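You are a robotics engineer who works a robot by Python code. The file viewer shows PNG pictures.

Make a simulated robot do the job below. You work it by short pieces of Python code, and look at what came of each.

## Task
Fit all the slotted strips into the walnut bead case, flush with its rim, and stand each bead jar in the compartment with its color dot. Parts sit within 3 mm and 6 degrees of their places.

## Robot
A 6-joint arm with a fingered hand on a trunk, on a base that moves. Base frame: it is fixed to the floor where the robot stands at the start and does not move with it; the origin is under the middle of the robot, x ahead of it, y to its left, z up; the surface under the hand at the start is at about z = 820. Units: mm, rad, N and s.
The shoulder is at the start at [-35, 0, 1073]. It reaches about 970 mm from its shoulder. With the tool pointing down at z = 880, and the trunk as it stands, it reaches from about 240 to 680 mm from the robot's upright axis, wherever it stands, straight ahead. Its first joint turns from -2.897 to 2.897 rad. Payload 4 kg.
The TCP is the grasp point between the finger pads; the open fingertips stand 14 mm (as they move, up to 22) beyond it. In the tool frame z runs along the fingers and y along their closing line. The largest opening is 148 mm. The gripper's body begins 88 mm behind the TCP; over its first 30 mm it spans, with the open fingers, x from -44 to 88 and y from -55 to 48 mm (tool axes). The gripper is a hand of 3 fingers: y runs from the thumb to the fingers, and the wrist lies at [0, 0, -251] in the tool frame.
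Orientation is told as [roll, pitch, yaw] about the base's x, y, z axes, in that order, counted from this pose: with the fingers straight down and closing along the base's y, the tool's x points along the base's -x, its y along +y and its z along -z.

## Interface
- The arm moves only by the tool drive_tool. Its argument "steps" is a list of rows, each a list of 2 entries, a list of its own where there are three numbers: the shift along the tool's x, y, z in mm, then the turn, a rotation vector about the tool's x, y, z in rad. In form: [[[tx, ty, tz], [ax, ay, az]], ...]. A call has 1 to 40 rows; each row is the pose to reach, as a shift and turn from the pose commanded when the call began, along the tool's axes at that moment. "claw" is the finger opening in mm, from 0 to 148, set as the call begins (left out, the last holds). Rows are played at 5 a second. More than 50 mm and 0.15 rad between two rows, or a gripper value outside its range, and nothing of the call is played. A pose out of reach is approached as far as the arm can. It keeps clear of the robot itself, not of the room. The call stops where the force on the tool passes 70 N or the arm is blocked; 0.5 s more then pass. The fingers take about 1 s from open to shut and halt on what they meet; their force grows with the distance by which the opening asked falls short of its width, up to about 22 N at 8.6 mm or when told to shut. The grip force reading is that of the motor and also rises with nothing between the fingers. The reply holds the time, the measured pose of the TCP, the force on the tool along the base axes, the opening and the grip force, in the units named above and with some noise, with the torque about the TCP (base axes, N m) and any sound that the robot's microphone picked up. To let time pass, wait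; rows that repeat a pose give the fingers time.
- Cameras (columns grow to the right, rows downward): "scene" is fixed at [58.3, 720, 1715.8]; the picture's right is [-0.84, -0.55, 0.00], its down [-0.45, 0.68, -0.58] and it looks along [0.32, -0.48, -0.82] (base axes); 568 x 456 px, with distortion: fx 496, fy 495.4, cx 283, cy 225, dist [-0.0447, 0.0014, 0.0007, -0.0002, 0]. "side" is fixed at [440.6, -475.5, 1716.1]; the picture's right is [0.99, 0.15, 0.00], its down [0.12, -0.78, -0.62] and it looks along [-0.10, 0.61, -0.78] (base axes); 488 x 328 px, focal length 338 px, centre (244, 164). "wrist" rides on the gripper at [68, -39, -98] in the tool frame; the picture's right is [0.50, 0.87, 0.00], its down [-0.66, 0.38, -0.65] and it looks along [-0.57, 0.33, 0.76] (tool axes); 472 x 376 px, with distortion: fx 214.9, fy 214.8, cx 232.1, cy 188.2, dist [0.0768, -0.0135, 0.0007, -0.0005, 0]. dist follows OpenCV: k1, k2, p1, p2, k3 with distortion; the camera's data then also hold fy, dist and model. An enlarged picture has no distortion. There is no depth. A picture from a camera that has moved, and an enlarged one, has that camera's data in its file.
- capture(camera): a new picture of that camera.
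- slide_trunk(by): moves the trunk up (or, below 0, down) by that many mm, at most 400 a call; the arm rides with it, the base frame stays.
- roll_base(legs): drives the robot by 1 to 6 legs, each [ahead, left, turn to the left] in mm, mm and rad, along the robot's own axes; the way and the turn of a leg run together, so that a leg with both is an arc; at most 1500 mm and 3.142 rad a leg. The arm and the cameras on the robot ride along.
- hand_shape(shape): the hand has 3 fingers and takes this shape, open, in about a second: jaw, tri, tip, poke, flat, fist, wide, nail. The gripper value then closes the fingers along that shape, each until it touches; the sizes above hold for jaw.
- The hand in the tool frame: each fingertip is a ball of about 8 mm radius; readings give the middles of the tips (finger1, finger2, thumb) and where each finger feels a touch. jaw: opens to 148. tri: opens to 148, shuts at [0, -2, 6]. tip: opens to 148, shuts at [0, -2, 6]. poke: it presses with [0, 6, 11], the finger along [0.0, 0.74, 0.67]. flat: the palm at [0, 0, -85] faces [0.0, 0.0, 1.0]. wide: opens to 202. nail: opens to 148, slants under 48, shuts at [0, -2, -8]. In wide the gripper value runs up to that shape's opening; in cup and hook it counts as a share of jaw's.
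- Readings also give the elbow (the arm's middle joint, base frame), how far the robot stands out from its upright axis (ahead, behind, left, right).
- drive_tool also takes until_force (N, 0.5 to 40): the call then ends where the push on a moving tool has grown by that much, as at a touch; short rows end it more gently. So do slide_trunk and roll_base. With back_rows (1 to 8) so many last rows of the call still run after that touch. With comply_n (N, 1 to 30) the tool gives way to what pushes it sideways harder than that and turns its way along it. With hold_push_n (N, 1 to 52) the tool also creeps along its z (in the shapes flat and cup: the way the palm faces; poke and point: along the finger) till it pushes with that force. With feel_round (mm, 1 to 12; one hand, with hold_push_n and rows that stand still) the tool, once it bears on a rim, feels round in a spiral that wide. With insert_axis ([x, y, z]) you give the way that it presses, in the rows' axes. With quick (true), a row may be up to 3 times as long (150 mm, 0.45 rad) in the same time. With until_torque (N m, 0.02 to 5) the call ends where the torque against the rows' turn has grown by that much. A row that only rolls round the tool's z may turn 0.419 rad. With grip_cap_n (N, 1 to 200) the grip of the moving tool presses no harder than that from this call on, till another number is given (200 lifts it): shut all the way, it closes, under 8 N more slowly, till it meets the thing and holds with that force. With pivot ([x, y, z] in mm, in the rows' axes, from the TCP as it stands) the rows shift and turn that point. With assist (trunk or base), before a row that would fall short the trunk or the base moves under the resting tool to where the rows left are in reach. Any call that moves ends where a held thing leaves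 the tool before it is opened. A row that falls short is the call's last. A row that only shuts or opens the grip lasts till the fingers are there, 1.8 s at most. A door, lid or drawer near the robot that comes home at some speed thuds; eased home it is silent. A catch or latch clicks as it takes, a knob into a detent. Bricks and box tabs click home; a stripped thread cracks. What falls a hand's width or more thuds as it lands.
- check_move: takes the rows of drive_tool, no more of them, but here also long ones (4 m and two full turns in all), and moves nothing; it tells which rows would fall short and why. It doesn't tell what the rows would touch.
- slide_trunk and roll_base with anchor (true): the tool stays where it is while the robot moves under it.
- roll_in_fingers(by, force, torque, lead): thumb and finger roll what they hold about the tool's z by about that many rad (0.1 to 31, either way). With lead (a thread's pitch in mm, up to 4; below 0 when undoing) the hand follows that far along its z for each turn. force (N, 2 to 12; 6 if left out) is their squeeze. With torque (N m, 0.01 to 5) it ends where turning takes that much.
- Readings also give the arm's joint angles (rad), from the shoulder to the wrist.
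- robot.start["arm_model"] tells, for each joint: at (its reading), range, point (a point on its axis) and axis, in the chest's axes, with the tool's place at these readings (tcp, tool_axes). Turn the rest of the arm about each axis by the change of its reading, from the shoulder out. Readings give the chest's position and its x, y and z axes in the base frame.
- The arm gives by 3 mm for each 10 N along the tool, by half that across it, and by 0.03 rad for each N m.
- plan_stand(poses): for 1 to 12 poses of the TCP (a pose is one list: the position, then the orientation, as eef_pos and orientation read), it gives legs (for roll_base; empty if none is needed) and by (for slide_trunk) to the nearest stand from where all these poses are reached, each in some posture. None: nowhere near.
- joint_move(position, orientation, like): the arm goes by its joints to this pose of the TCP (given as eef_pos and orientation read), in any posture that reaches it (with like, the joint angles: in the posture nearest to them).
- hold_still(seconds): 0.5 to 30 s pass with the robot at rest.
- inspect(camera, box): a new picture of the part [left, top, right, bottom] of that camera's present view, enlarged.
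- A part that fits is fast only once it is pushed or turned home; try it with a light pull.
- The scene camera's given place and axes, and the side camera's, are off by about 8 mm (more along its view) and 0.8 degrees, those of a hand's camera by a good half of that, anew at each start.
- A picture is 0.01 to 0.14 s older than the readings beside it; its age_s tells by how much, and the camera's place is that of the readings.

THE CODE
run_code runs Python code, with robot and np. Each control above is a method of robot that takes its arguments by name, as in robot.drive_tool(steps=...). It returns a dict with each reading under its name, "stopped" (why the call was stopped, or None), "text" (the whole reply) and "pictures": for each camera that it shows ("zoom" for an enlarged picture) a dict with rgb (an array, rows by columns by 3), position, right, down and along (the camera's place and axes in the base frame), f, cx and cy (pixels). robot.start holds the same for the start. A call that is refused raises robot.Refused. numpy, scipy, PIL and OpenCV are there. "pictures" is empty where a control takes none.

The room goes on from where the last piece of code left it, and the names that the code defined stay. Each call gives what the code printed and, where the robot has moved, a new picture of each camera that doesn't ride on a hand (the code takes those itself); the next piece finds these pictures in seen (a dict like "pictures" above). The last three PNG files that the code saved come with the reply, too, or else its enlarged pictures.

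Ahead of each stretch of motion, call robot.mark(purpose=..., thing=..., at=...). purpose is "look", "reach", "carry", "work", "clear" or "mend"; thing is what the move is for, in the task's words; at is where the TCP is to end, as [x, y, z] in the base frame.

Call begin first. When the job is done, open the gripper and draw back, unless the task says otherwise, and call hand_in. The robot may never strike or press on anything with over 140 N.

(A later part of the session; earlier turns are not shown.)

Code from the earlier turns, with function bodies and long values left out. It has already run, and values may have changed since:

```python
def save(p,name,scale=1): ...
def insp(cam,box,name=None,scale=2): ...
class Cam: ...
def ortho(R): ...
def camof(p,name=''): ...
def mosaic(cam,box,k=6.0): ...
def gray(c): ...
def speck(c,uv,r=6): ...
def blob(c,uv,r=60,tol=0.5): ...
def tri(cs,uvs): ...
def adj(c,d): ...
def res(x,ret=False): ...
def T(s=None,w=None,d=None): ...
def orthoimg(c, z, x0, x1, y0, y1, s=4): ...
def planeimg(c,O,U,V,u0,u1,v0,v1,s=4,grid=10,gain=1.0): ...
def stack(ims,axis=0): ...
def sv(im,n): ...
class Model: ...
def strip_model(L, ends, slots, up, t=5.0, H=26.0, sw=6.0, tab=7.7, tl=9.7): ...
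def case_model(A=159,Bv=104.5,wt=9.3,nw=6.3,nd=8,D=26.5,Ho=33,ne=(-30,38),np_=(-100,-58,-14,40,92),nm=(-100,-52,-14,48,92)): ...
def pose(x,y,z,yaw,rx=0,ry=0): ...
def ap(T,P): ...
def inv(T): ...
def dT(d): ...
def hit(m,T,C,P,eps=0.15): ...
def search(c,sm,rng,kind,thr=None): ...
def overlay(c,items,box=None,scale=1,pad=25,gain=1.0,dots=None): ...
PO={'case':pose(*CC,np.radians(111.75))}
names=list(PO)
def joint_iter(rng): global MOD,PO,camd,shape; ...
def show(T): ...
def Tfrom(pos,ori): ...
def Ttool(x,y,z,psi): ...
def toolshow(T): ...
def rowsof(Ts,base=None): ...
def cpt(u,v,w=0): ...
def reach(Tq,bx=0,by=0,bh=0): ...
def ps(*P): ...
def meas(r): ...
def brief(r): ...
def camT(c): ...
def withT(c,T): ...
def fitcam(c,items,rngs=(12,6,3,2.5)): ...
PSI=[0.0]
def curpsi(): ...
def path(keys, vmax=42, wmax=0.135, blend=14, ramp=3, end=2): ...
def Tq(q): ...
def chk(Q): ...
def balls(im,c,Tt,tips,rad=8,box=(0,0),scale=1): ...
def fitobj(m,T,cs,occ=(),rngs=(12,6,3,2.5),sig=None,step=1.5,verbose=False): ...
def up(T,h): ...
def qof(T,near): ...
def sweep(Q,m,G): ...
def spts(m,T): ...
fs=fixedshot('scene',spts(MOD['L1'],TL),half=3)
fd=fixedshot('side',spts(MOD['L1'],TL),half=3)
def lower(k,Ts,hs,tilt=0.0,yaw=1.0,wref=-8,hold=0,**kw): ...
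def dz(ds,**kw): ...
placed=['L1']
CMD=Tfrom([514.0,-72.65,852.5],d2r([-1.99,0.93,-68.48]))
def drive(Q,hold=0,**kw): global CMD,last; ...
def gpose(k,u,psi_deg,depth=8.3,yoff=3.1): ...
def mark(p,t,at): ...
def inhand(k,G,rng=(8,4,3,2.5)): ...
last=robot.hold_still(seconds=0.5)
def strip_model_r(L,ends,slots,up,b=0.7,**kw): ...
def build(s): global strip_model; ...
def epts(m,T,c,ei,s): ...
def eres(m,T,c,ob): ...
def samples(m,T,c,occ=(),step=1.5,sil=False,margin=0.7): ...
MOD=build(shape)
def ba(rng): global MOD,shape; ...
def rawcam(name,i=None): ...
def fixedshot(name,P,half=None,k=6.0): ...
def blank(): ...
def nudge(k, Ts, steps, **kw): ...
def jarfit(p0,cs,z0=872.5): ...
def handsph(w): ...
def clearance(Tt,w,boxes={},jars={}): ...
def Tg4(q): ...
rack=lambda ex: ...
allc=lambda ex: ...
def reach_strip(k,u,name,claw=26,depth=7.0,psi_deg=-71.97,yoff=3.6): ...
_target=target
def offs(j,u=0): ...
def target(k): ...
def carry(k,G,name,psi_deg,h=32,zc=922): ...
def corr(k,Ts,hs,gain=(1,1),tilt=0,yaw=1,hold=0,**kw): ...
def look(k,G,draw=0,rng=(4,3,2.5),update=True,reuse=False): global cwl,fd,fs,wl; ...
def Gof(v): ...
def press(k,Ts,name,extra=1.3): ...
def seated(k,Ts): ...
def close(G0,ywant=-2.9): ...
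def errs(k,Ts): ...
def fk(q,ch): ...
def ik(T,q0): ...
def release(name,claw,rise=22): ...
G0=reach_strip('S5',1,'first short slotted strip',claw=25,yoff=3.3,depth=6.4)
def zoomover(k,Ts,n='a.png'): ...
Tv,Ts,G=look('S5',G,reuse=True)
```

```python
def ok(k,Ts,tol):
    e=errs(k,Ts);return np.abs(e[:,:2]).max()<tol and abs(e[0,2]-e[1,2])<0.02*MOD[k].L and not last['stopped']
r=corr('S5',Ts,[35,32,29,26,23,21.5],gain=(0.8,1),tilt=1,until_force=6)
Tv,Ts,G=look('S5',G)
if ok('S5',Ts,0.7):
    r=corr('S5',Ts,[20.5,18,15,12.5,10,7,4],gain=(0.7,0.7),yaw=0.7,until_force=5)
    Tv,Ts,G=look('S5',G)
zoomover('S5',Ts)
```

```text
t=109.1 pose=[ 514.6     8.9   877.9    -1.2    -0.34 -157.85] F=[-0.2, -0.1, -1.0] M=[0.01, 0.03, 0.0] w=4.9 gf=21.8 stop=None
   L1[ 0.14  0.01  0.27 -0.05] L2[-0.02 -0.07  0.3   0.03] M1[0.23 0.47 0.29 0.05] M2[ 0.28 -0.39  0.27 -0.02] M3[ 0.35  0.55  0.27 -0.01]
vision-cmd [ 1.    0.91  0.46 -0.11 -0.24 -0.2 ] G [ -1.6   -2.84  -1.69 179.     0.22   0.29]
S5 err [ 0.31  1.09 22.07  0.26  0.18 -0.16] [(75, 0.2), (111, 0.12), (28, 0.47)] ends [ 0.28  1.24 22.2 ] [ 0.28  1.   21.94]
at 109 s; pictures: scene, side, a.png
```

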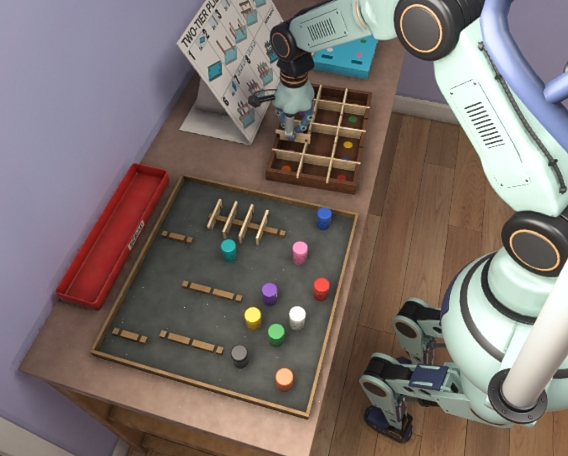

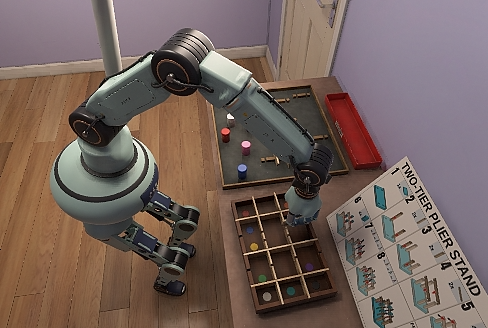

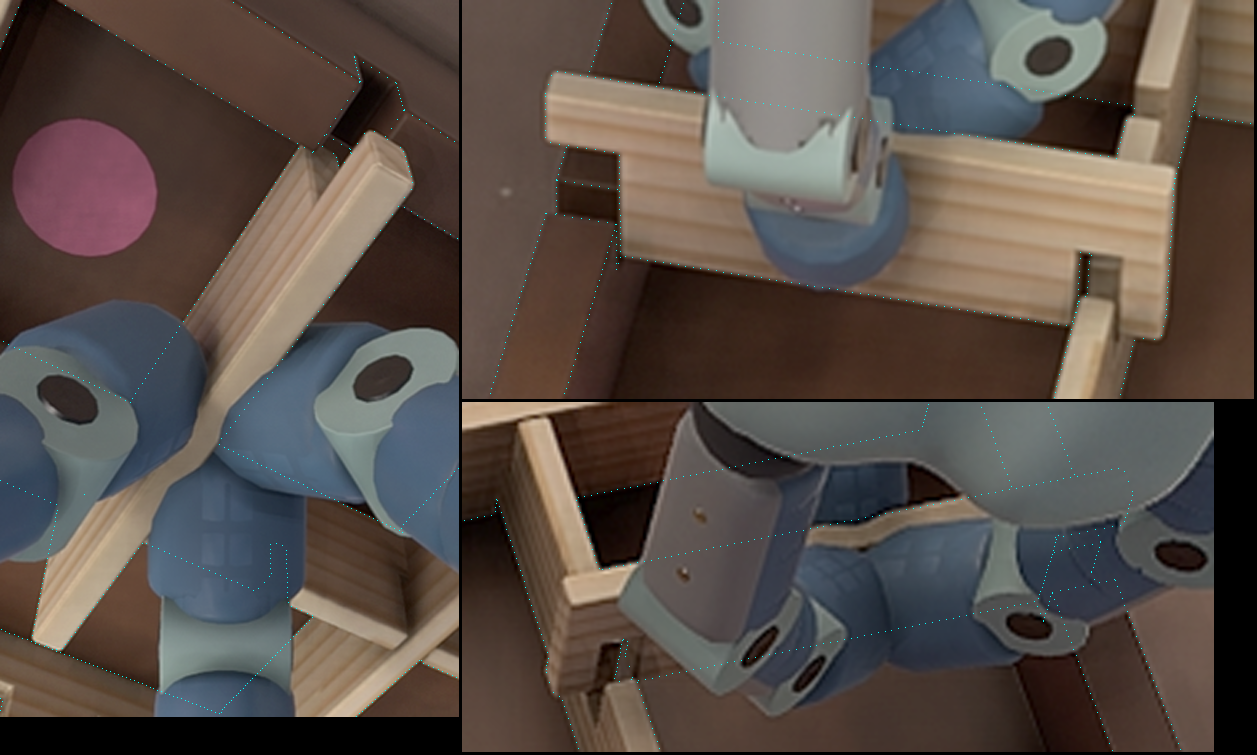

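```python
r=corr('S5',Ts,[21,19,17,15.8],gain=(0.7,0.8),yaw=0,until_force=5)
Tv,Ts,G=look('S5',G)
if ok('S5',Ts,0.6):
    r=corr('S5',Ts,[14.8,12.5,10,7,4],gain=(0.4,0.4),yaw=0,until_force=5)
    Tv,Ts,G=look('S5',G)
```

```text
t=110.2 pose=[ 515.8     8.4   871.2    -1.2    -0.34 -157.85] F=[-0.5, 0.8, 0.3] M=[-0.03, 0.0, 0.0] w=4.9 gf=22.3 stop=None
   L1[ 0.19  0.02  0.28 -0.04] L2[-0.03 -0.07  0.29  0.02] M1[0.22 0.47 0.28 0.05] M2[ 0.3  -0.4   0.27 -0.02] M3[ 0.34  0.57  0.25 -0.02]
vision-cmd [ 1.05  0.48  0.16 -0.14 -0.26 -0.19] G [ -1.55  -2.85  -1.69 179.02   0.24   0.28]
S5 err [ 0.06 -0.22 15.52  0.31  0.18 -0.15] [(70, 0.15), (108, 0.1), (28, 0.26)] ends [ 0.04 -0.07 15.65] [ 0.04 -0.28 15.39]
t=111.6 pose=[ 515.5     9.6   859.9    -1.2    -0.34 -157.85] F=[-0.6, -0.6, 0.0] M=[0.01, 0.01, 0.0] w=4.9 gf=22.1 stop=None
   L1[-0.29 -0.    0.28 -0.07] L2[ 0.01 -0.07  0.27  0.03] M1[ 0.21 -0.29  0.29  0.04] M2[ 0.25  0.21  0.25 -0.  ] M3[ 0.36 -0.19  0.29 -0.01]
vision-cmd [ 0.61  0.99 -0.14 -0.08 -0.32 -0.18] G [ -1.52  -2.86  -1.98 178.93   0.36   0.5 ]
S5 err [-0.14  0.26  3.98  0.16  0.12 -0.36] [(56, 0.23), (98, 0.14), (33, 0.16)] ends [-0.15  0.54  4.07] [-0.16  0.03  3.89]
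at 112 s; pictures: scene, side
```

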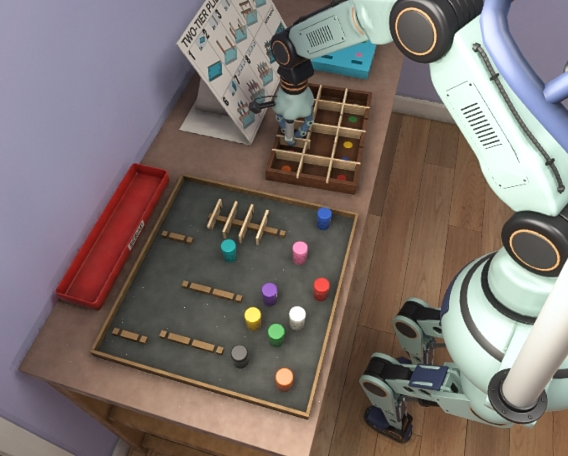

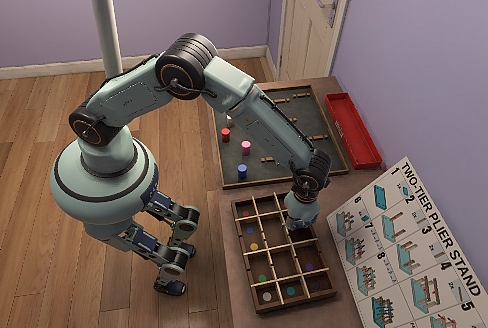

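```python
def finish(k,Ts,G,name,claw=15):
    r=press(k,Ts,name,extra=1.1)
    Tv,Ts,G=look(k,G)
    assert seated(k,Ts)
    PO[k]=Ts.copy();placed.append(k)
    return release(name,claw)
def fetch(k,u,name,psi_deg):
    G0=reach_strip(k,u,name,claw=25,yoff=3.1,depth=6.4)
    assert abs(G0[1,3]+3)<2.5 and abs(G0[0,3]+u)<2.5 and abs(G0[2,3]+0.4)<1.6
    G=close(G0);assert last['gripper_force']>15
    G=Gof([G0[0,3]-0.1,-2.9,G0[2,3]-1.5,178.8,0.2,0.2])
    carry(k,G,name,psi_deg)
    Tv,Ts,G=look(k,G,rng=(7,4,3,2.5));zoomover(k,Ts)
    return Ts,G
r=finish('S5',Ts,G,'first short slotted strip')
BT=np.array([0.0,-0.8,0.6]);BC=np.array([1.8,0.4,0.2])
Ts,G=fetch('S4',-1,'second short slotted strip',-158)
```

```text
t=112.5 pose=[ 515.      9.9   855.8    -1.2    -0.34 -157.85] F=[-0.2, 0.4, 2.1] M=[0.0, -0.06, 0.03] w=4.9 gf=22.1 stop=None
   L1[-0.32  0.01  0.26 -0.08] L2[ 0.05 -0.07  0.29  0.05] M1[ 0.2  -0.28  0.28  0.03] M2[0.27 0.2  0.24 0.  ] M3[ 0.35 -0.19  0.29 -0.  ]
vision-cmd [ 1.16  1.28  1.08 -0.03 -0.28 -0.17] G [ -1.56  -2.85  -2.09 178.79   0.32   0.46]
S5 err [ 0.43  0.3   0.23 -0.02  0.13 -0.3 ] [(48, 0.35), (90, 0.16), (31, 0.09)] ends [0.41 0.51 0.32] [0.41 0.08 0.13]
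t=114.6 pose=[ 515.9     8.9   876.     -1.2    -0.34 -157.85] F=[-0.1, -0.4, -0.1] M=[0.01, -0.04, 0.0] w=15.1 gf=0.1 stop=None
18 every row is in reach clearance 7.8
t=118.7 pose=[435.7  252.   854.    -0.17  -0.23 -72.14] F=[0.1, 0.0, 0.3] M=[-0.03, -0.04, -0.03] w=25.1 gf=0.1 stop=None
expected [  1.    -3.1   -0.4  179.94  -0.    -0.01] seen [  2.09  -3.1   -0.92 179.78   0.18  -0.17] [(108, 0.05)] bias [ 0.33 -1.85  0.08]
t=120.4 pose=[435.5  252.1  854.    -0.17  -0.23 -72.14] F=[-0.8, -0.6, 0.1] M=[-0.04, 0.02, -0.01] w=5.4 gf=22.2 stop=None
[[4.3, 3.7, 5.1], [-6.1, 2.8, 4.2], [0.7, -11.0, 6.9]]
20 every row is in reach (179, array([834, 843, 863, 891, 897, 897, 896, 896, 896, 895, 895, 895, 894, 894, 894, 886, 874, 867, 864, 862]))
t=124.7 pose=[ 395.3   -47.5   887.3    -1.15   -0.4  -157.96] F=[0.2, 0.6, 0.5] M=[0.03, 0.01, -0.02] w=5.3 gf=22.6 stop=None
   L1[-0.36  0.03  0.31  0.04] L2[-0.11 -0.08  0.09  0.05] M1[ 0.35 -0.29  0.31  0.02] M2[ 0.11  0.19  0.25 -0.  ] M3[ 0.36 -0.23  0.31  0.01] S5[0.35 0.32 0.24 0.04]
vision-cmd [ 2.47  0.86  0.62  0.1  -0.25 -0.04] G [  1.18  -3.2   -2.   177.74   0.22  -1.06]
S4 err [-0.    0.6  31.99 -1.14  0.21  1.2 ] [(79, 0.31), (77, 0.13), (14, 0.33)] ends [-0.02 -0.34 32.13] [-0.03  1.23 31.86]
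at 125 s; pictures: scene, side, a.png
```

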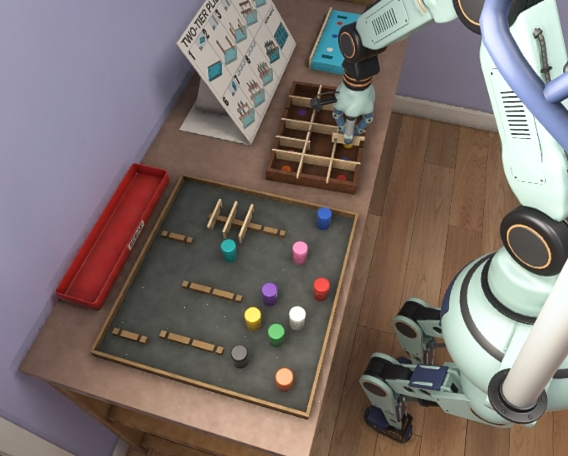

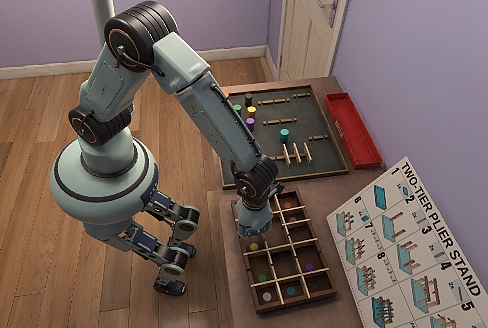

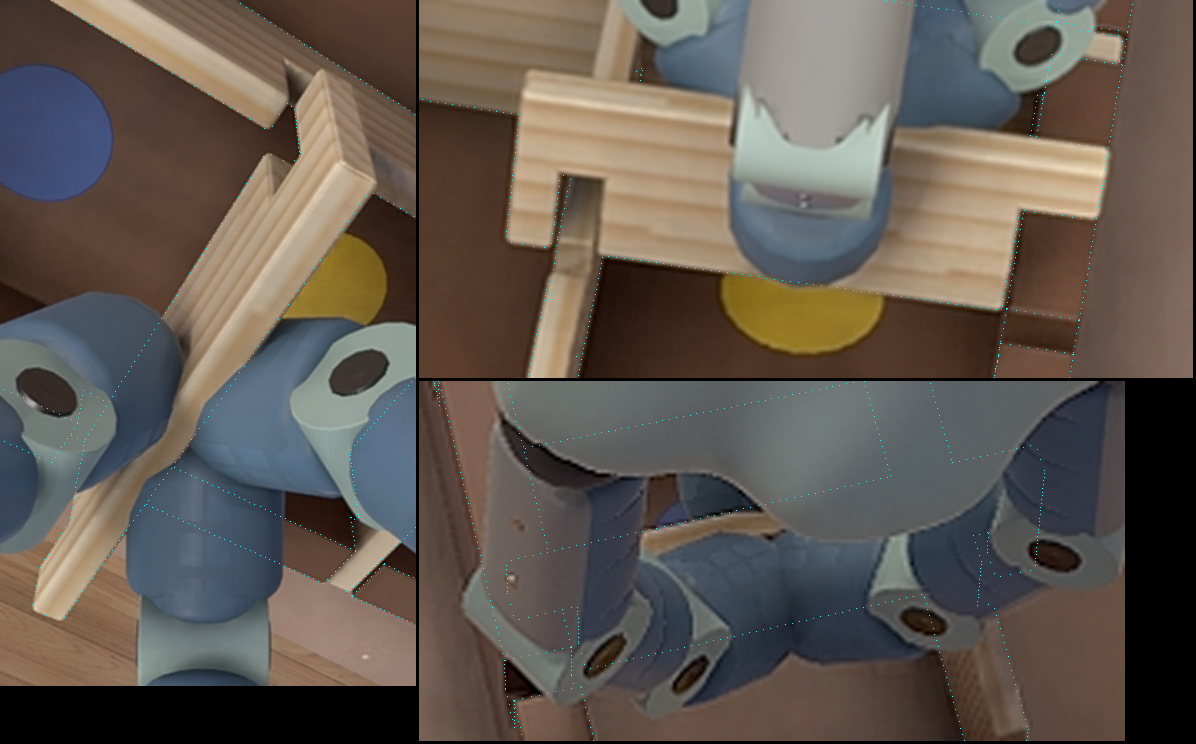

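```python
def insert(k,Ts,G):
    h=(inv(target(k))@Ts)[2,3]
    corr(k,Ts,[h-1,h-3,27,24,22,21.3] if h>30.5 else [h-1,26,23,21.3],gain=(0.8,0.9),tilt=1,until_force=6)
    Tv,Ts,G=look(k,G)
    if ok(k,Ts,0.6):
        corr(k,Ts,[20.5,18,15,12.5,10,7,4],gain=(0.6,0.6),yaw=0.5,until_force=5);Tv,Ts,G=look(k,G)
    elif ok(k,Ts,1.6):
        corr(k,Ts,[20.8,19,17,15.8],gain=(0.75,0.75),yaw=0.7,until_force=5);Tv,Ts,G=look(k,G)
        if ok(k,Ts,0.7):
            corr(k,Ts,[14.8,12.5,10,7,4],gain=(0.5,0.5),yaw=0.3,until_force=5);Tv,Ts,G=look(k,G)
    return Ts,G
Ts,G=insert('S4',Ts,G);zoomover('S4',Ts)
```

```text
t=126.3 pose=[ 395.5   -47.3   876.2    -2.06   -0.11 -158.88] F=[-0.7, 0.4, -0.1] M=[-0.01, -0.02, 0.0] w=5.3 gf=22.6 stop=None
   L1[-0.36  0.03  0.32  0.05] L2[-0.13 -0.09  0.09  0.03] M1[ 0.35 -0.28  0.3   0.02] M2[0.1  0.19 0.25 0.01] M3[ 0.36 -0.22  0.3   0.02] S5[0.36 0.31 0.24 0.01]
vision-cmd [ 2.1   0.73 -0.17  0.18 -0.13  0.18] G [  1.18  -3.19  -2.05 177.86   0.31  -1.06]
S4 err [-0.39  0.23 20.55  0.03 -0.21  0.21] [(73, 0.29), (107, 0.15), (10, 0.27)] ends [-0.36  0.09 20.42] [-0.36  0.37 20.69]
t=128.0 pose=[ 394.6   -49.3   860.3    -2.06   -0.11 -158.88] F=[-0.3, 0.3, -0.9] M=[0.01, -0.03, 0.0] w=5.3 gf=22.0 stop=None
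   L1[-0.36  0.02  0.29  0.05] L2[-0.11 -0.1   0.17 -0.04] M1[ 0.38 -0.28  0.3   0.01] M2[0.09 0.18 0.25 0.01] M3[ 0.4  -0.2   0.29  0.03] S5[0.35 0.32 0.23 0.01]
vision-cmd [ 1.96  0.61  0.8   0.19 -0.09  0.33] G [  1.33  -3.13  -2.15 178.05   0.13  -0.92]
S4 err [-0.22 -0.06  5.07  0.21 -0.07  0.13] [(66, 0.23), (99, 0.12), (10, 0.2)] ends [-0.21 -0.11  5.02] [-0.21  0.05  5.11]
at 128 s; pictures: scene, side, a.png
```

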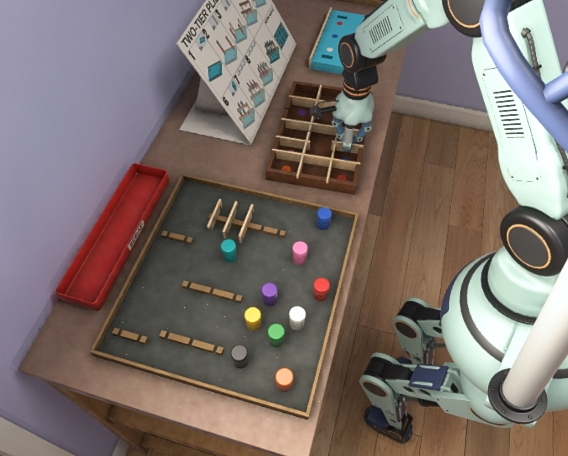

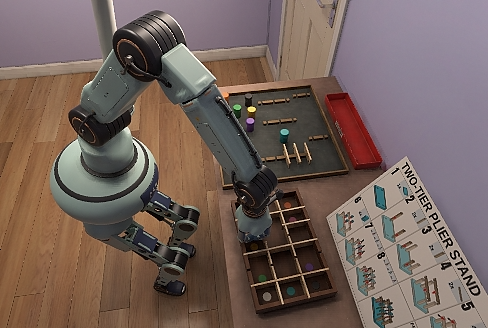

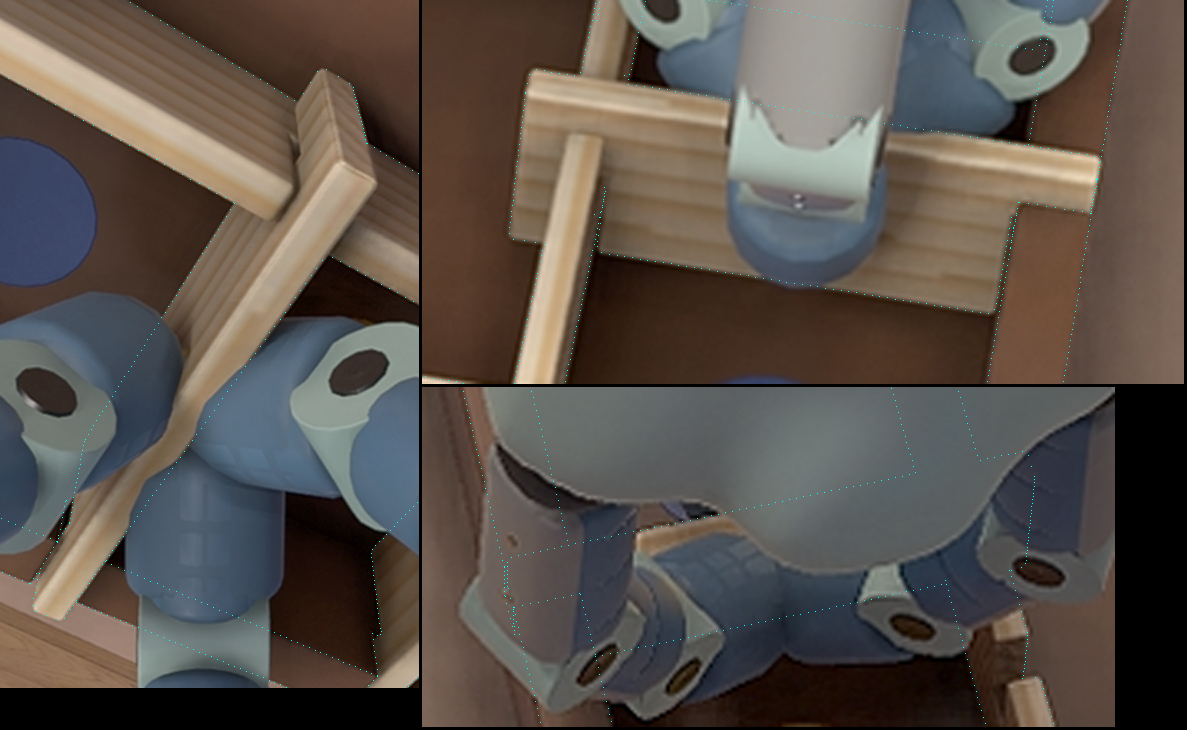

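```python
_target0=_target
def _target(k):
    T=_target0(k);return T@pose(0,0,0,np.pi) if k=='S3' else T
G_=inv(Tg4(gpose('S3',0,-72,depth=7.5)))@PO['S3'];Tt_=_target('S3')@inv(G_)
print(toolshow(Tt_),[clearance(Tt_,w_,{j:(MOD[j],_target(j)) for j in names[1:] if j!='S3'}) for w_ in(5,14)])
r=finish('S4',Ts,G,'second short slotted strip',claw=13)
BT=np.array([0.2,-1.3,0.4]);BC=np.array([1.8,0.7,0.2])
Ts,G=fetch('S3',0,'middle short slotted strip',-158)
```

```text
[ 464.43  -47.01  855.67   -0.12    0.01 -158.27] [{'M2': 4.5, 'L2': 7.0, 'L1': 7.0}, {'M2': 2.5, 'L2': 4.1, 'L1': 4.1}]
t=129.1 pose=[ 394.3   -48.    855.9    -2.06   -0.06 -158.88] F=[1.7, -0.6, 3.8] M=[-0.02, -0.06, 0.01] w=5.3 gf=21.9 stop=None
   L1[-0.35  0.02  0.27  0.04] L2[-0.01  0.17  0.16 -0.06] M1[ 0.4  -0.27  0.3   0.  ] M2[0.09 0.16 0.25 0.01] M3[ 0.39 -0.19  0.29  0.04] S5[0.34 0.31 0.23 0.  ]
vision-cmd [ 1.37  0.93  2.02  0.25 -0.02  0.33] G [  1.46  -3.11  -2.32 177.84   0.1   -1.09]
S4 err [-0.39  0.38  0.3  -0.06 -0.11  0.3 ] [(67, 0.26), (92, 0.12), (11, 0.18)] ends [-0.37  0.17  0.22] [-0.38  0.57  0.37]
t=131.2 pose=[ 394.9   -47.    876.2    -2.06   -0.06 -158.88] F=[-0.3, 0.6, -0.3] M=[0.0, 0.01, 0.04] w=12.1 gf=0.1 stop=None
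18 every row is in reach clearance 7.8
t=135.4 pose=[469.6  266.5  855.2   -0.06  -0.29 -72.14] F=[-0.3, -0.5, 0.1] M=[-0.01, -0.03, -0.01] w=25.1 gf=0.0 stop=None
expected [  0.    -3.1   -0.4  179.88   0.     0.  ] seen [ -0.62  -3.3   -0.17 179.86   0.28  -0.22] [(120, 0.05)] bias [ 0.2  -0.66  0.63]
t=137.0 pose=[469.4  266.3  855.1   -0.06  -0.29 -72.14] F=[-0.5, 0.9, -0.7] M=[0.03, 0.02, 0.01] w=2.9 gf=22.0 stop=None
[[5.0, 3.7, 5.4], [-5.1, 3.4, 4.8], [-0.3, -11.5, 6.2]]
20 every row is in reach (127, array([834, 843, 862, 890, 896, 896, 896, 895, 895, 895, 894, 894, 894, 893, 893, 886, 874, 867, 864, 862]))
t=141.5 pose=[ 463.8   -48.2   888.3    -1.2    -0.34 -157.96] F=[0.3, 0.7, -0.1] M=[0.03, 0.0, -0.01] w=2.9 gf=22.6 stop=None
   L1[-0.34  0.02  0.3   0.02] L2[ 0.33 -0.08  0.27 -0.03] M1[ 0.29 -0.24  0.31  0.04] M2[0.12 0.15 0.25 0.01] M3[ 0.23 -0.16  0.29  0.02] S5[0.34 0.32 0.25 0.05] S4[-0.18  0.32  0.27 -0.07]
vision-cmd [ 1.31  0.96  0.62 -0.07 -0.09  0.02] G [ -0.46  -3.12  -0.9  178.26  -0.5    0.3 ]
S3 err [-0.24  0.5  31.65 -0.48  0.79 -0.07] [(78, 0.13), (36, 0.1), (22, 0.24)] ends [-0.34  0.49 32.25] [-0.35  0.39 31.06]
at 141 s; pictures: scene, side, a.png
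```

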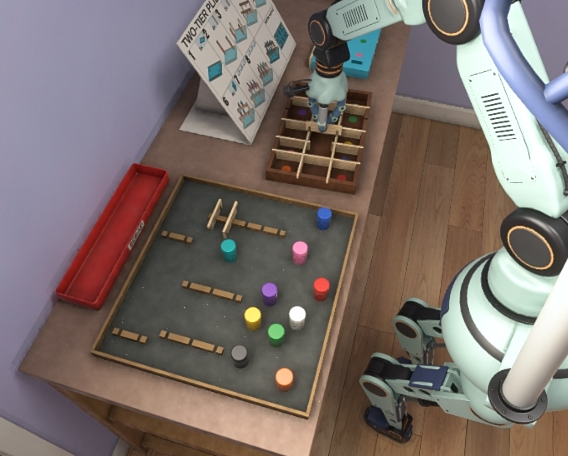

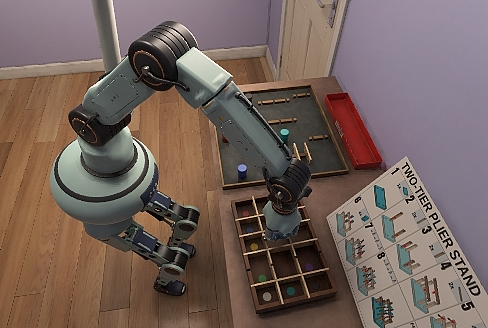

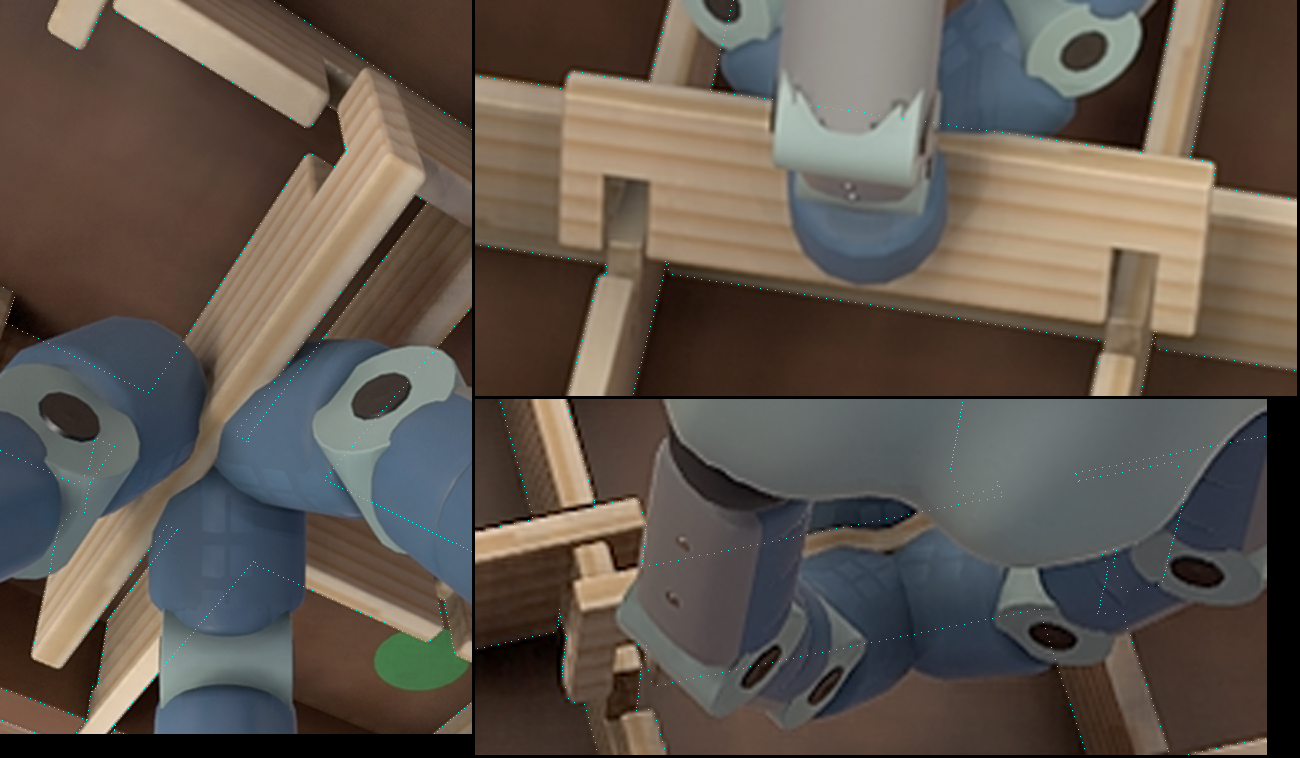

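```python
Ts,G=insert('S3',Ts,G);zoomover('S3',Ts)
```

```text
t=142.9 pose=[ 465.1   -48.5   876.8    -1.6     0.46 -157.91] F=[0.1, 0.1, 0.0] M=[0.0, 0.0, 0.01] w=2.9 gf=21.9 stop=None
   L1[-0.33  0.01  0.31  0.02] L2[ 0.36 -0.08  0.3  -0.02] M1[ 0.21 -0.24  0.31  0.03] M2[0.13 0.15 0.24 0.01] M3[ 0.24 -0.17  0.29  0.02] S5[0.35 0.34 0.26 0.08] S4[-0.17  0.32  0.26 -0.07]
vision-cmd [ 1.36  1.06  0.04  0.12 -0.1  -0.02] G [ -0.36  -3.17  -1.04 178.21  -0.55   0.33]
S3 err [ 0.19  0.2  20.82 -0.24  0.06 -0.08] [(72, 0.11), (56, 0.06), (22, 0.18)] ends [ 0.18  0.23 20.87] [ 0.18  0.11 20.78]
t=144.7 pose=[ 464.3   -47.9   859.9    -1.6     0.46 -157.91] F=[0.6, -0.2, -0.9] M=[0.01, -0.01, -0.01] w=2.9 gf=21.9 stop=None
   L1[-0.    0.08  0.33  0.04] L2[ 0.05 -0.08  0.3  -0.03] M1[0.24 0.31 0.3  0.04] M2[ 0.14 -0.25  0.24  0.01] M3[0.21 0.32 0.28 0.03] S5[0.34 0.27 0.28 0.14] S4[-0.15  0.14  0.25 -0.06]
vision-cmd [ 1.27  0.8   0.    0.11 -0.1  -0.05] G [ -0.39  -3.17  -1.09 178.24  -0.55   0.37]
S3 err [-0.14  0.21  4.02 -0.2   0.07 -0.11] [(60, 0.26), (64, 0.11), (24, 0.07)] ends [-0.15  0.27  4.07] [-0.15  0.1   3.96]
at 145 s; pictures: scene, side, a.png
```

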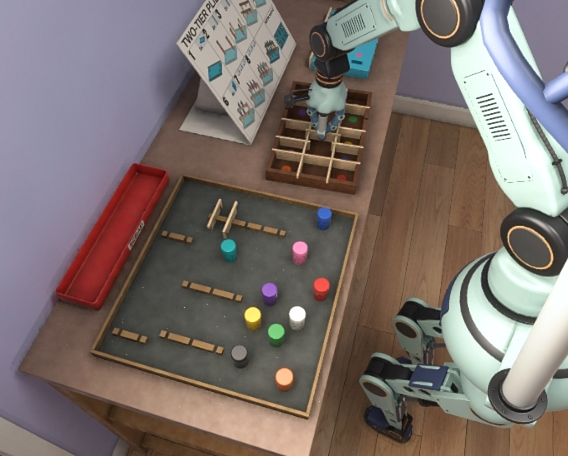

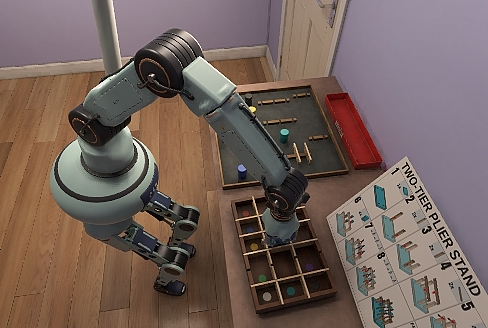

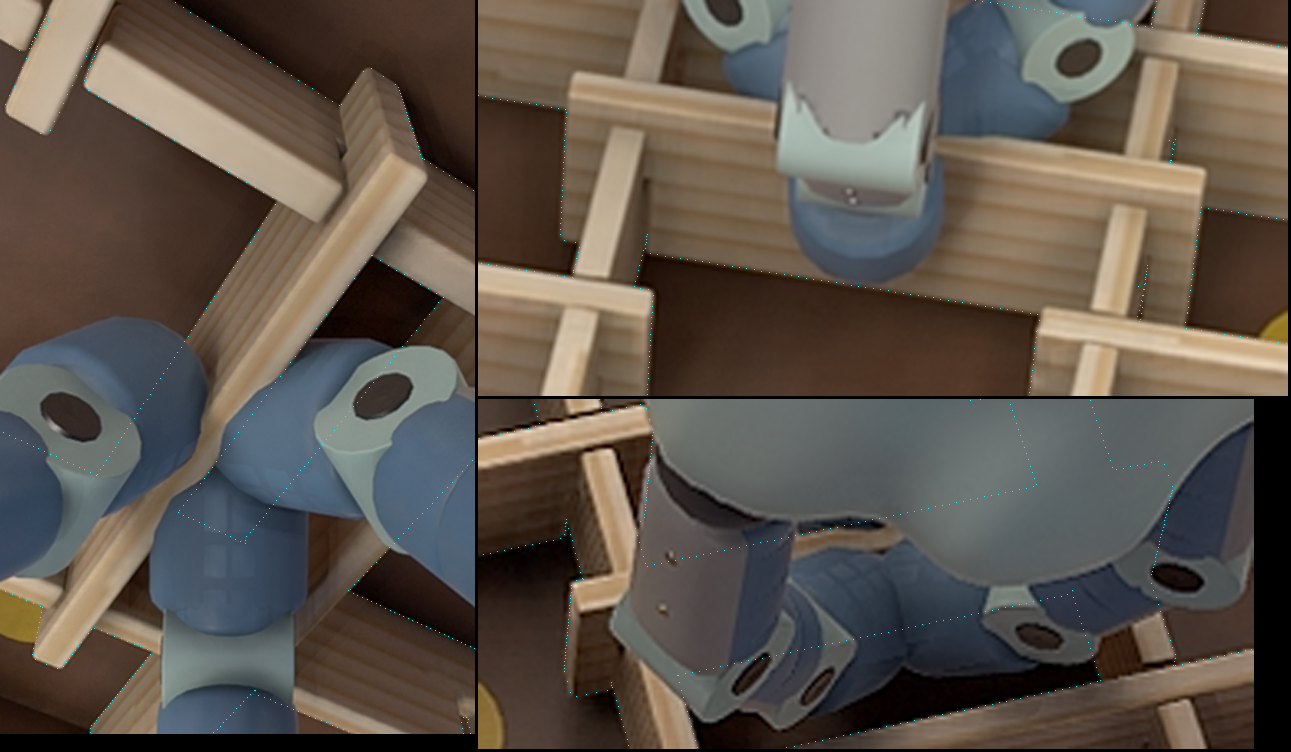

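```python
r=finish('S3',Ts,G,'middle short slotted strip',claw=14)
BT=np.array([0.2,-1.0,0.4]);BC=np.array([1.9,0.3,0.2])
Ts,G=fetch('S2',-1,'fourth short slotted strip',22)
```

```text
t=145.6 pose=[ 465.    -48.6   856.7    -1.6     0.52 -157.91] F=[0.4, -0.2, 0.8] M=[0.02, 0.0, 0.0] w=2.9 gf=22.0 stop=None
   L1[0.03 0.08 0.3  0.04] L2[ 0.03 -0.09  0.28 -0.03] M1[0.23 0.32 0.29 0.03] M2[ 0.16 -0.26  0.24  0.01] M3[0.21 0.33 0.29 0.03] S5[0.37 0.27 0.28 0.14] S4[-0.12  0.12  0.24 -0.04]
vision-cmd [ 1.42  0.68  1.42  0.15 -0.06 -0.05] G [ -0.38  -3.17  -1.17 178.27  -0.59   0.35]
S3 err [-0.05  0.06  0.4  -0.2   0.06 -0.09] [(58, 0.3), (63, 0.13), (19, 0.27)] ends [-0.06  0.09  0.45] [-0.06 -0.04  0.35]
t=147.6 pose=[ 463.5   -49.    878.1    -1.6     0.52 -157.91] F=[0.5, 0.3, 0.4] M=[0.01, 0.01, -0.03] w=13.1 gf=0.0 stop=None
18 every row is in reach clearance 7.9
t=151.5 pose=[504.7  275.3  853.2   -0.11   0.17 -71.91] F=[-0.4, 0.8, 1.1] M=[0.02, -0.01, -0.01] w=22.8 gf=0.0 stop=None
expected [  1.    -3.1   -0.4  179.85   0.    -0.02] seen [  1.29  -3.86  -1.78 179.85  -0.04  -0.16] [(119, 0.07)] bias [ 1.01 -1.05 -0.98]
t=153.3 pose=[502.6  274.6  853.4   -0.11   0.17 -71.91] F=[-1.9, -0.5, 0.5] M=[0.0, 0.02, 0.02] w=4.0 gf=21.8 stop=None
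[[5.6, 5.3, 4.7], [-4.1, 5.6, 4.4], [-0.2, -9.4, 6.4]]
21 every row is in reach (68, array([835, 844, 864, 891, 898, 898, 897, 897, 897, 896, 896, 896, 895, 895, 895, 894, 886, 874, 867, 864, 862]))
t=157.9 pose=[548.8  -79.2  885.2   -1.49  -0.11  22.17] F=[-0.1, 0.1, -0.3] M=[-0.02, 0.04, 0.0] w=3.9 gf=22.1 stop=None
   L1[-0.06  0.07  0.44 -0.  ] L2[ 0.09 -0.14  0.1  -0.04] M1[0.13 0.27 0.3  0.02] M2[ 0.17 -0.19  0.22 -0.01] M3[0.2  0.34 0.26 0.02] S5[0.32 0.24 0.24 0.09] S4[-0.08  0.14  0.24 -0.04] S3[0.03 0.42 0.33 0.06]
vision-cmd [ 2.42 -0.62 -0.32 -0.34 -0.03  0.  ] G [  1.22  -2.18  -2.82 178.     0.09  -0.73]
S2 err [-0.14  0.35 31.02 -0.46  0.12  0.95] [(63, 0.14), (69, 0.09), (45, 0.21)] ends [-0.15 -0.4  31.1 ] [-0.17  0.97 30.93]
at 158 s; pictures: scene, side, a.png
```

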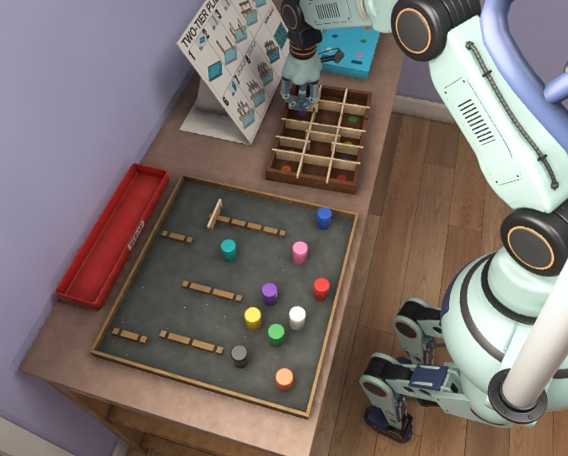

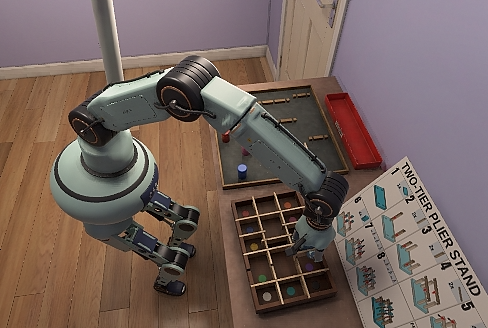

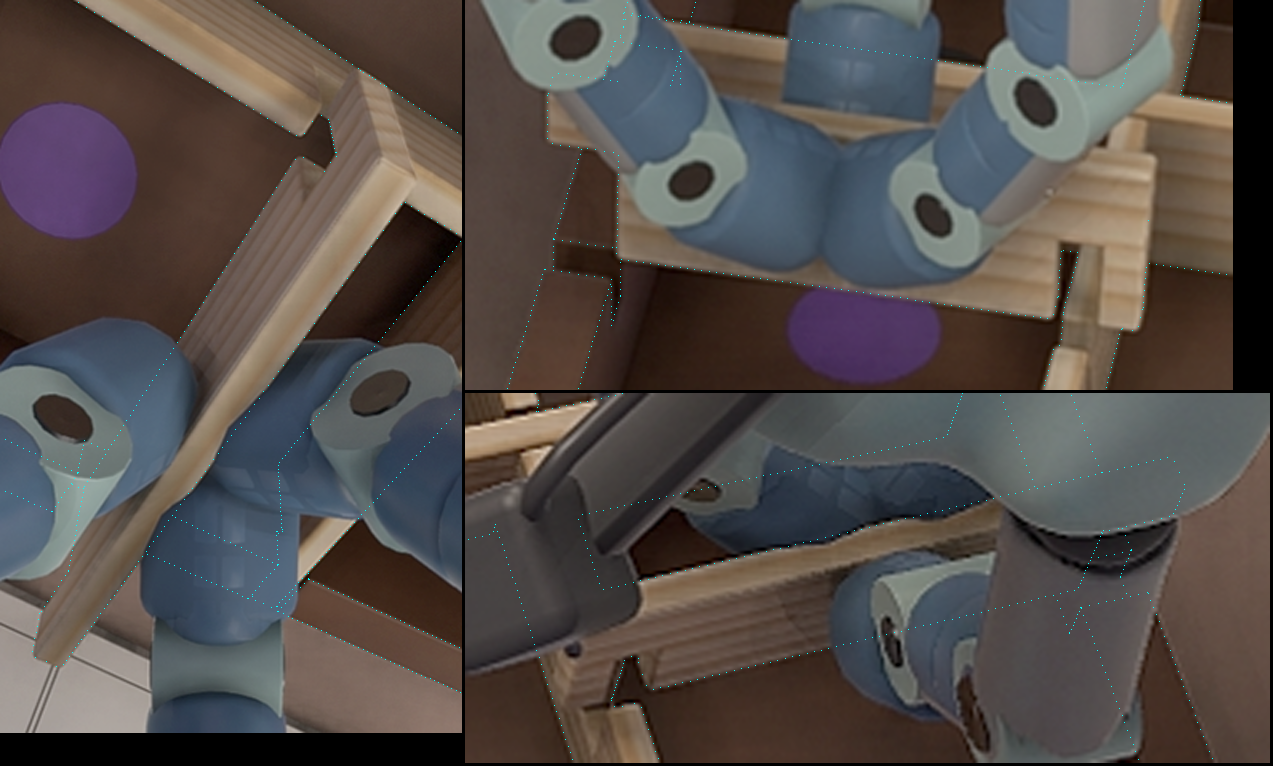

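```python
Ts,G=insert('S2',Ts,G);zoomover('S2',Ts)
```

```text
t=159.4 pose=[549.1  -79.1  876.6   -1.49  -0.06  21.14] F=[0.7, 0.3, -0.3] M=[-0.01, 0.0, -0.01] w=3.9 gf=22.1 stop=None
   L1[-0.   -0.08  0.51 -0.03] L2[ 0.09 -0.15  0.06 -0.04] M1[0.15 0.27 0.3  0.02] M2[ 0.16 -0.19  0.21 -0.02] M3[0.2  0.34 0.26 0.01] S5[0.32 0.23 0.23 0.06] S4[-0.08  0.15  0.24 -0.04] S3[0.04 0.45 0.28 0.04]
vision-cmd [ 1.57  0.31  0.58  0.13 -0.13 -0.05] G [  1.34  -2.16  -2.85 178.01   0.03  -0.79]
S2 err [ 0.48 -1.18 22.2  -0.46  0.16  0.  ] [(58, 0.12), (67, 0.1), (40, 0.16)] ends [ 0.46 -1.25 22.32] [ 0.45 -1.24 22.08]
t=160.6 pose=[549.8  -78.4  871.1   -1.49  -0.06  21.14] F=[-0.5, -0.3, -0.9] M=[-0.02, 0.03, 0.05] w=3.9 gf=22.3 stop=None
   L1[ 0.05  0.04  0.53 -0.04] L2[ 0.09 -0.15  0.03 -0.04] M1[0.16 0.28 0.3  0.02] M2[ 0.17 -0.19  0.22 -0.02] M3[0.19 0.34 0.26 0.01] S5[0.32 0.24 0.24 0.06] S4[-0.1   0.15  0.23 -0.03] S3[0.03 0.47 0.24 0.04]
vision-cmd [ 2.16  0.37  0.29  0.11 -0.14 -0.05] G [  1.43  -2.1   -2.89 178.03  -0.02  -0.92]
S2 err [-0.3  -0.13 15.54 -0.42  0.22  0.14] [(59, 0.13), (58, 0.06), (39, 0.16)] ends [-0.33 -0.29 15.71] [-0.33 -0.09 15.38]
t=162.1 pose=[550.3  -79.4  859.3   -1.49  -0.06  21.14] F=[-0.4, -0.2, 0.5] M=[-0.01, -0.02, 0.04] w=3.9 gf=21.9 stop=None
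   L1[ 0.46  0.02  0.48 -0.05] L2[ 0.08 -0.14  0.09 -0.04] M1[0.15 0.28 0.3  0.02] M2[ 0.16 -0.19  0.22 -0.03] M3[0.19 0.33 0.26 0.01] S5[ 0.31 -0.37  0.27  0.04] S4[-0.11  0.15  0.23 -0.02] S3[ 0.05 -0.17  0.05  0.02]
vision-cmd [ 2.61 -0.24  0.72  0.14 -0.13  0.01] G [  1.44  -2.05  -2.94 178.    -0.01  -1.15]
S2 err [-0.32  0.45  4.49 -0.48  0.2   0.37] [(52, 0.14), (46, 0.08), (32, 0.18)] ends [-0.34  0.12  4.63] [-0.35  0.65  4.34]
at 162 s; pictures: scene, side, a.png
```

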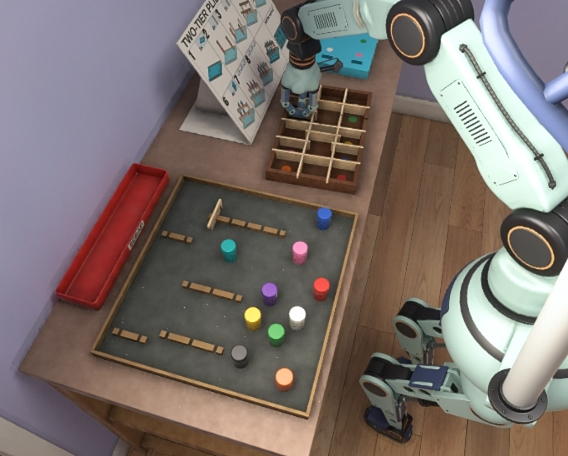

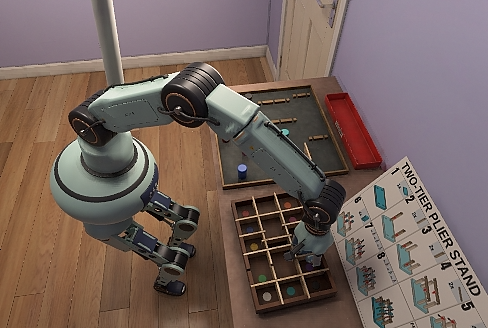

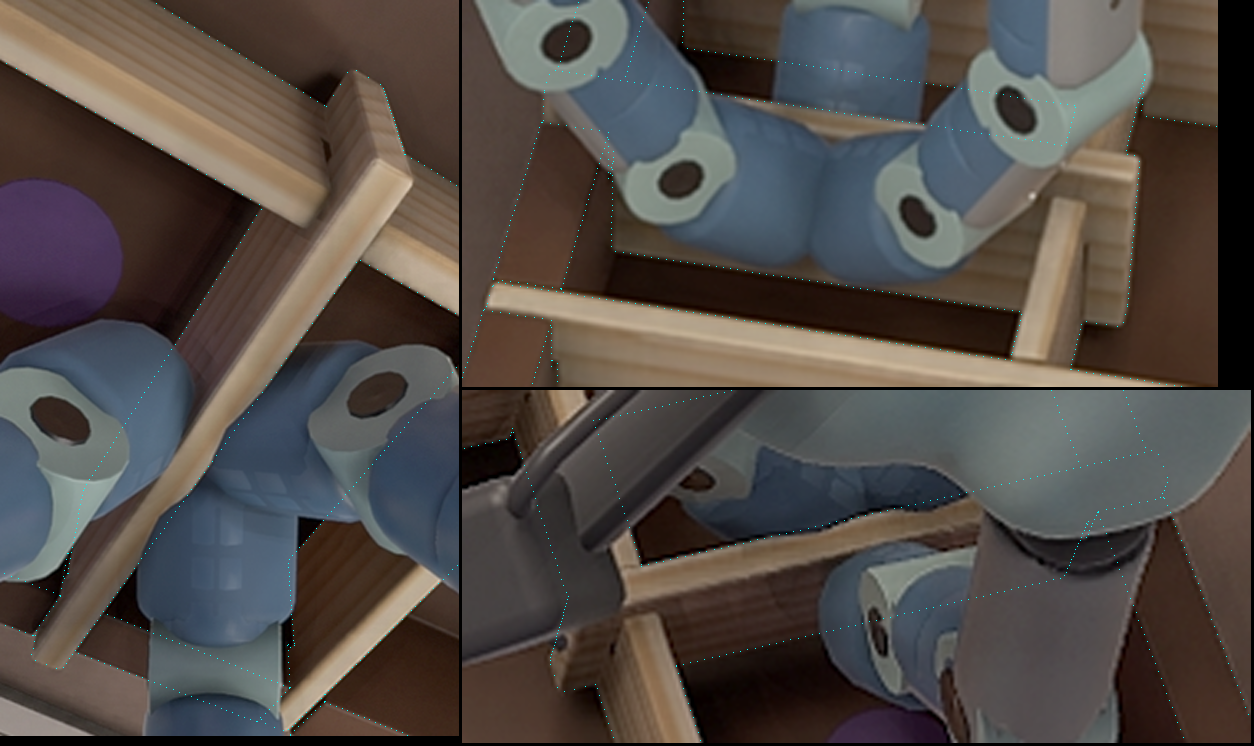

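```python
r=finish('S2',Ts,G,'fourth short slotted strip',claw=15)
BT=np.array([0.3,-1.0,0.0]);BC=np.array([2.0,0.3,0.2])
Ts,G=fetch('S1',1,'last short slotted strip',22)
```

```text
t=163.2 pose=[549.5  -79.7  853.3   -1.6   -0.23  21.14] F=[0.5, -1.0, 2.5] M=[0.0, -0.03, 0.0] w=3.9 gf=21.8 stop=None
   L1[ 0.53  0.04  0.48 -0.06] L2[ 0.06 -0.14  0.11 -0.05] M1[0.13 0.3  0.3  0.02] M2[ 0.17 -0.19  0.22 -0.03] M3[0.19 0.34 0.27 0.01] S5[ 0.32 -0.45  0.26  0.03] S4[-0.11  0.15  0.23 -0.01] S3[ 0.05 -0.32  0.14  0.02]
vision-cmd [ 2.21  0.26  1.93  0.04 -0.18  0.02] G [  1.41  -2.07  -3.05 178.49   0.16  -1.11]
S2 err [-0.15 -0.18  0.22  0.11  0.07  0.34] [(54, 0.17), (37, 0.1), (35, 0.43)] ends [-0.16 -0.41  0.27] [-0.16  0.08  0.17]
t=165.3 pose=[549.6  -80.1  874.5   -1.49  -0.11  21.14] F=[0.4, 0.7, 1.0] M=[0.0, -0.02, 0.01] w=17.0 gf=0.0 stop=None
19 every row is in reach clearance 39.6
t=169.5 pose=[537.4  289.5  854.1   -0.11  -0.11 -71.91] F=[0.6, -0.8, 0.7] M=[-0.03, 0.0, -0.01] w=26.6 gf=0.1 stop=None
expected [ -1.    -3.1   -0.4  179.89  -0.    -0.01] seen [ -1.83  -2.62  -1.09 179.81  -0.     0.02] [(94, 0.08)] bias [-0.42 -0.36 -0.69]
t=171.2 pose=[537.3  289.5  854.3   -0.11  -0.11 -71.91] F=[0.0, 0.1, 0.1] M=[-0.01, -0.02, 0.02] w=4.0 gf=21.6 stop=None
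[[4.5, 4.4, 4.5], [-4.4, 4.9, 4.6], [0.3, -10.7, 4.8]]
21 every row is in reach (106, array([835, 844, 864, 890, 897, 897, 897, 896, 896, 896, 895, 895, 895, 894, 894, 894, 886, 874, 867, 864, 862]))
t=175.7 pose=[ 428.8  -133.3   888.1    -1.09   -0.23   21.94] F=[-0.4, -0.5, 0.1] M=[0.03, -0.04, 0.02] w=4.0 gf=21.9 stop=None
   L1[0.58 0.03 0.4  0.09] L2[ 0.14 -0.12  0.22 -0.02] M1[0.41 0.34 0.32 0.02] M2[ 0.15 -0.24  0.19 -0.04] M3[0.22 0.34 0.29 0.06] S5[ 0.16 -0.12  0.3   0.08] S4[-0.15  0.12  0.2  -0.04] S3[ 0.04 -0.23  0.3   0.02] S2[-0.11  0.51  0.31  0.02]
vision-cmd [ 2.48 -0.86  1.09  0.15 -0.17 -0.04] G [ -1.45  -3.58  -2.24 178.05  -0.48   0.1 ]
S1 err [ 0.48  1.98 32.55 -0.91  0.85  0.05] [(62, 0.11), (58, 0.11), (67, 0.14)] ends [ 0.36  1.82 33.11] [ 0.36  1.89 31.99]
at 176 s; pictures: scene, side, a.png
```

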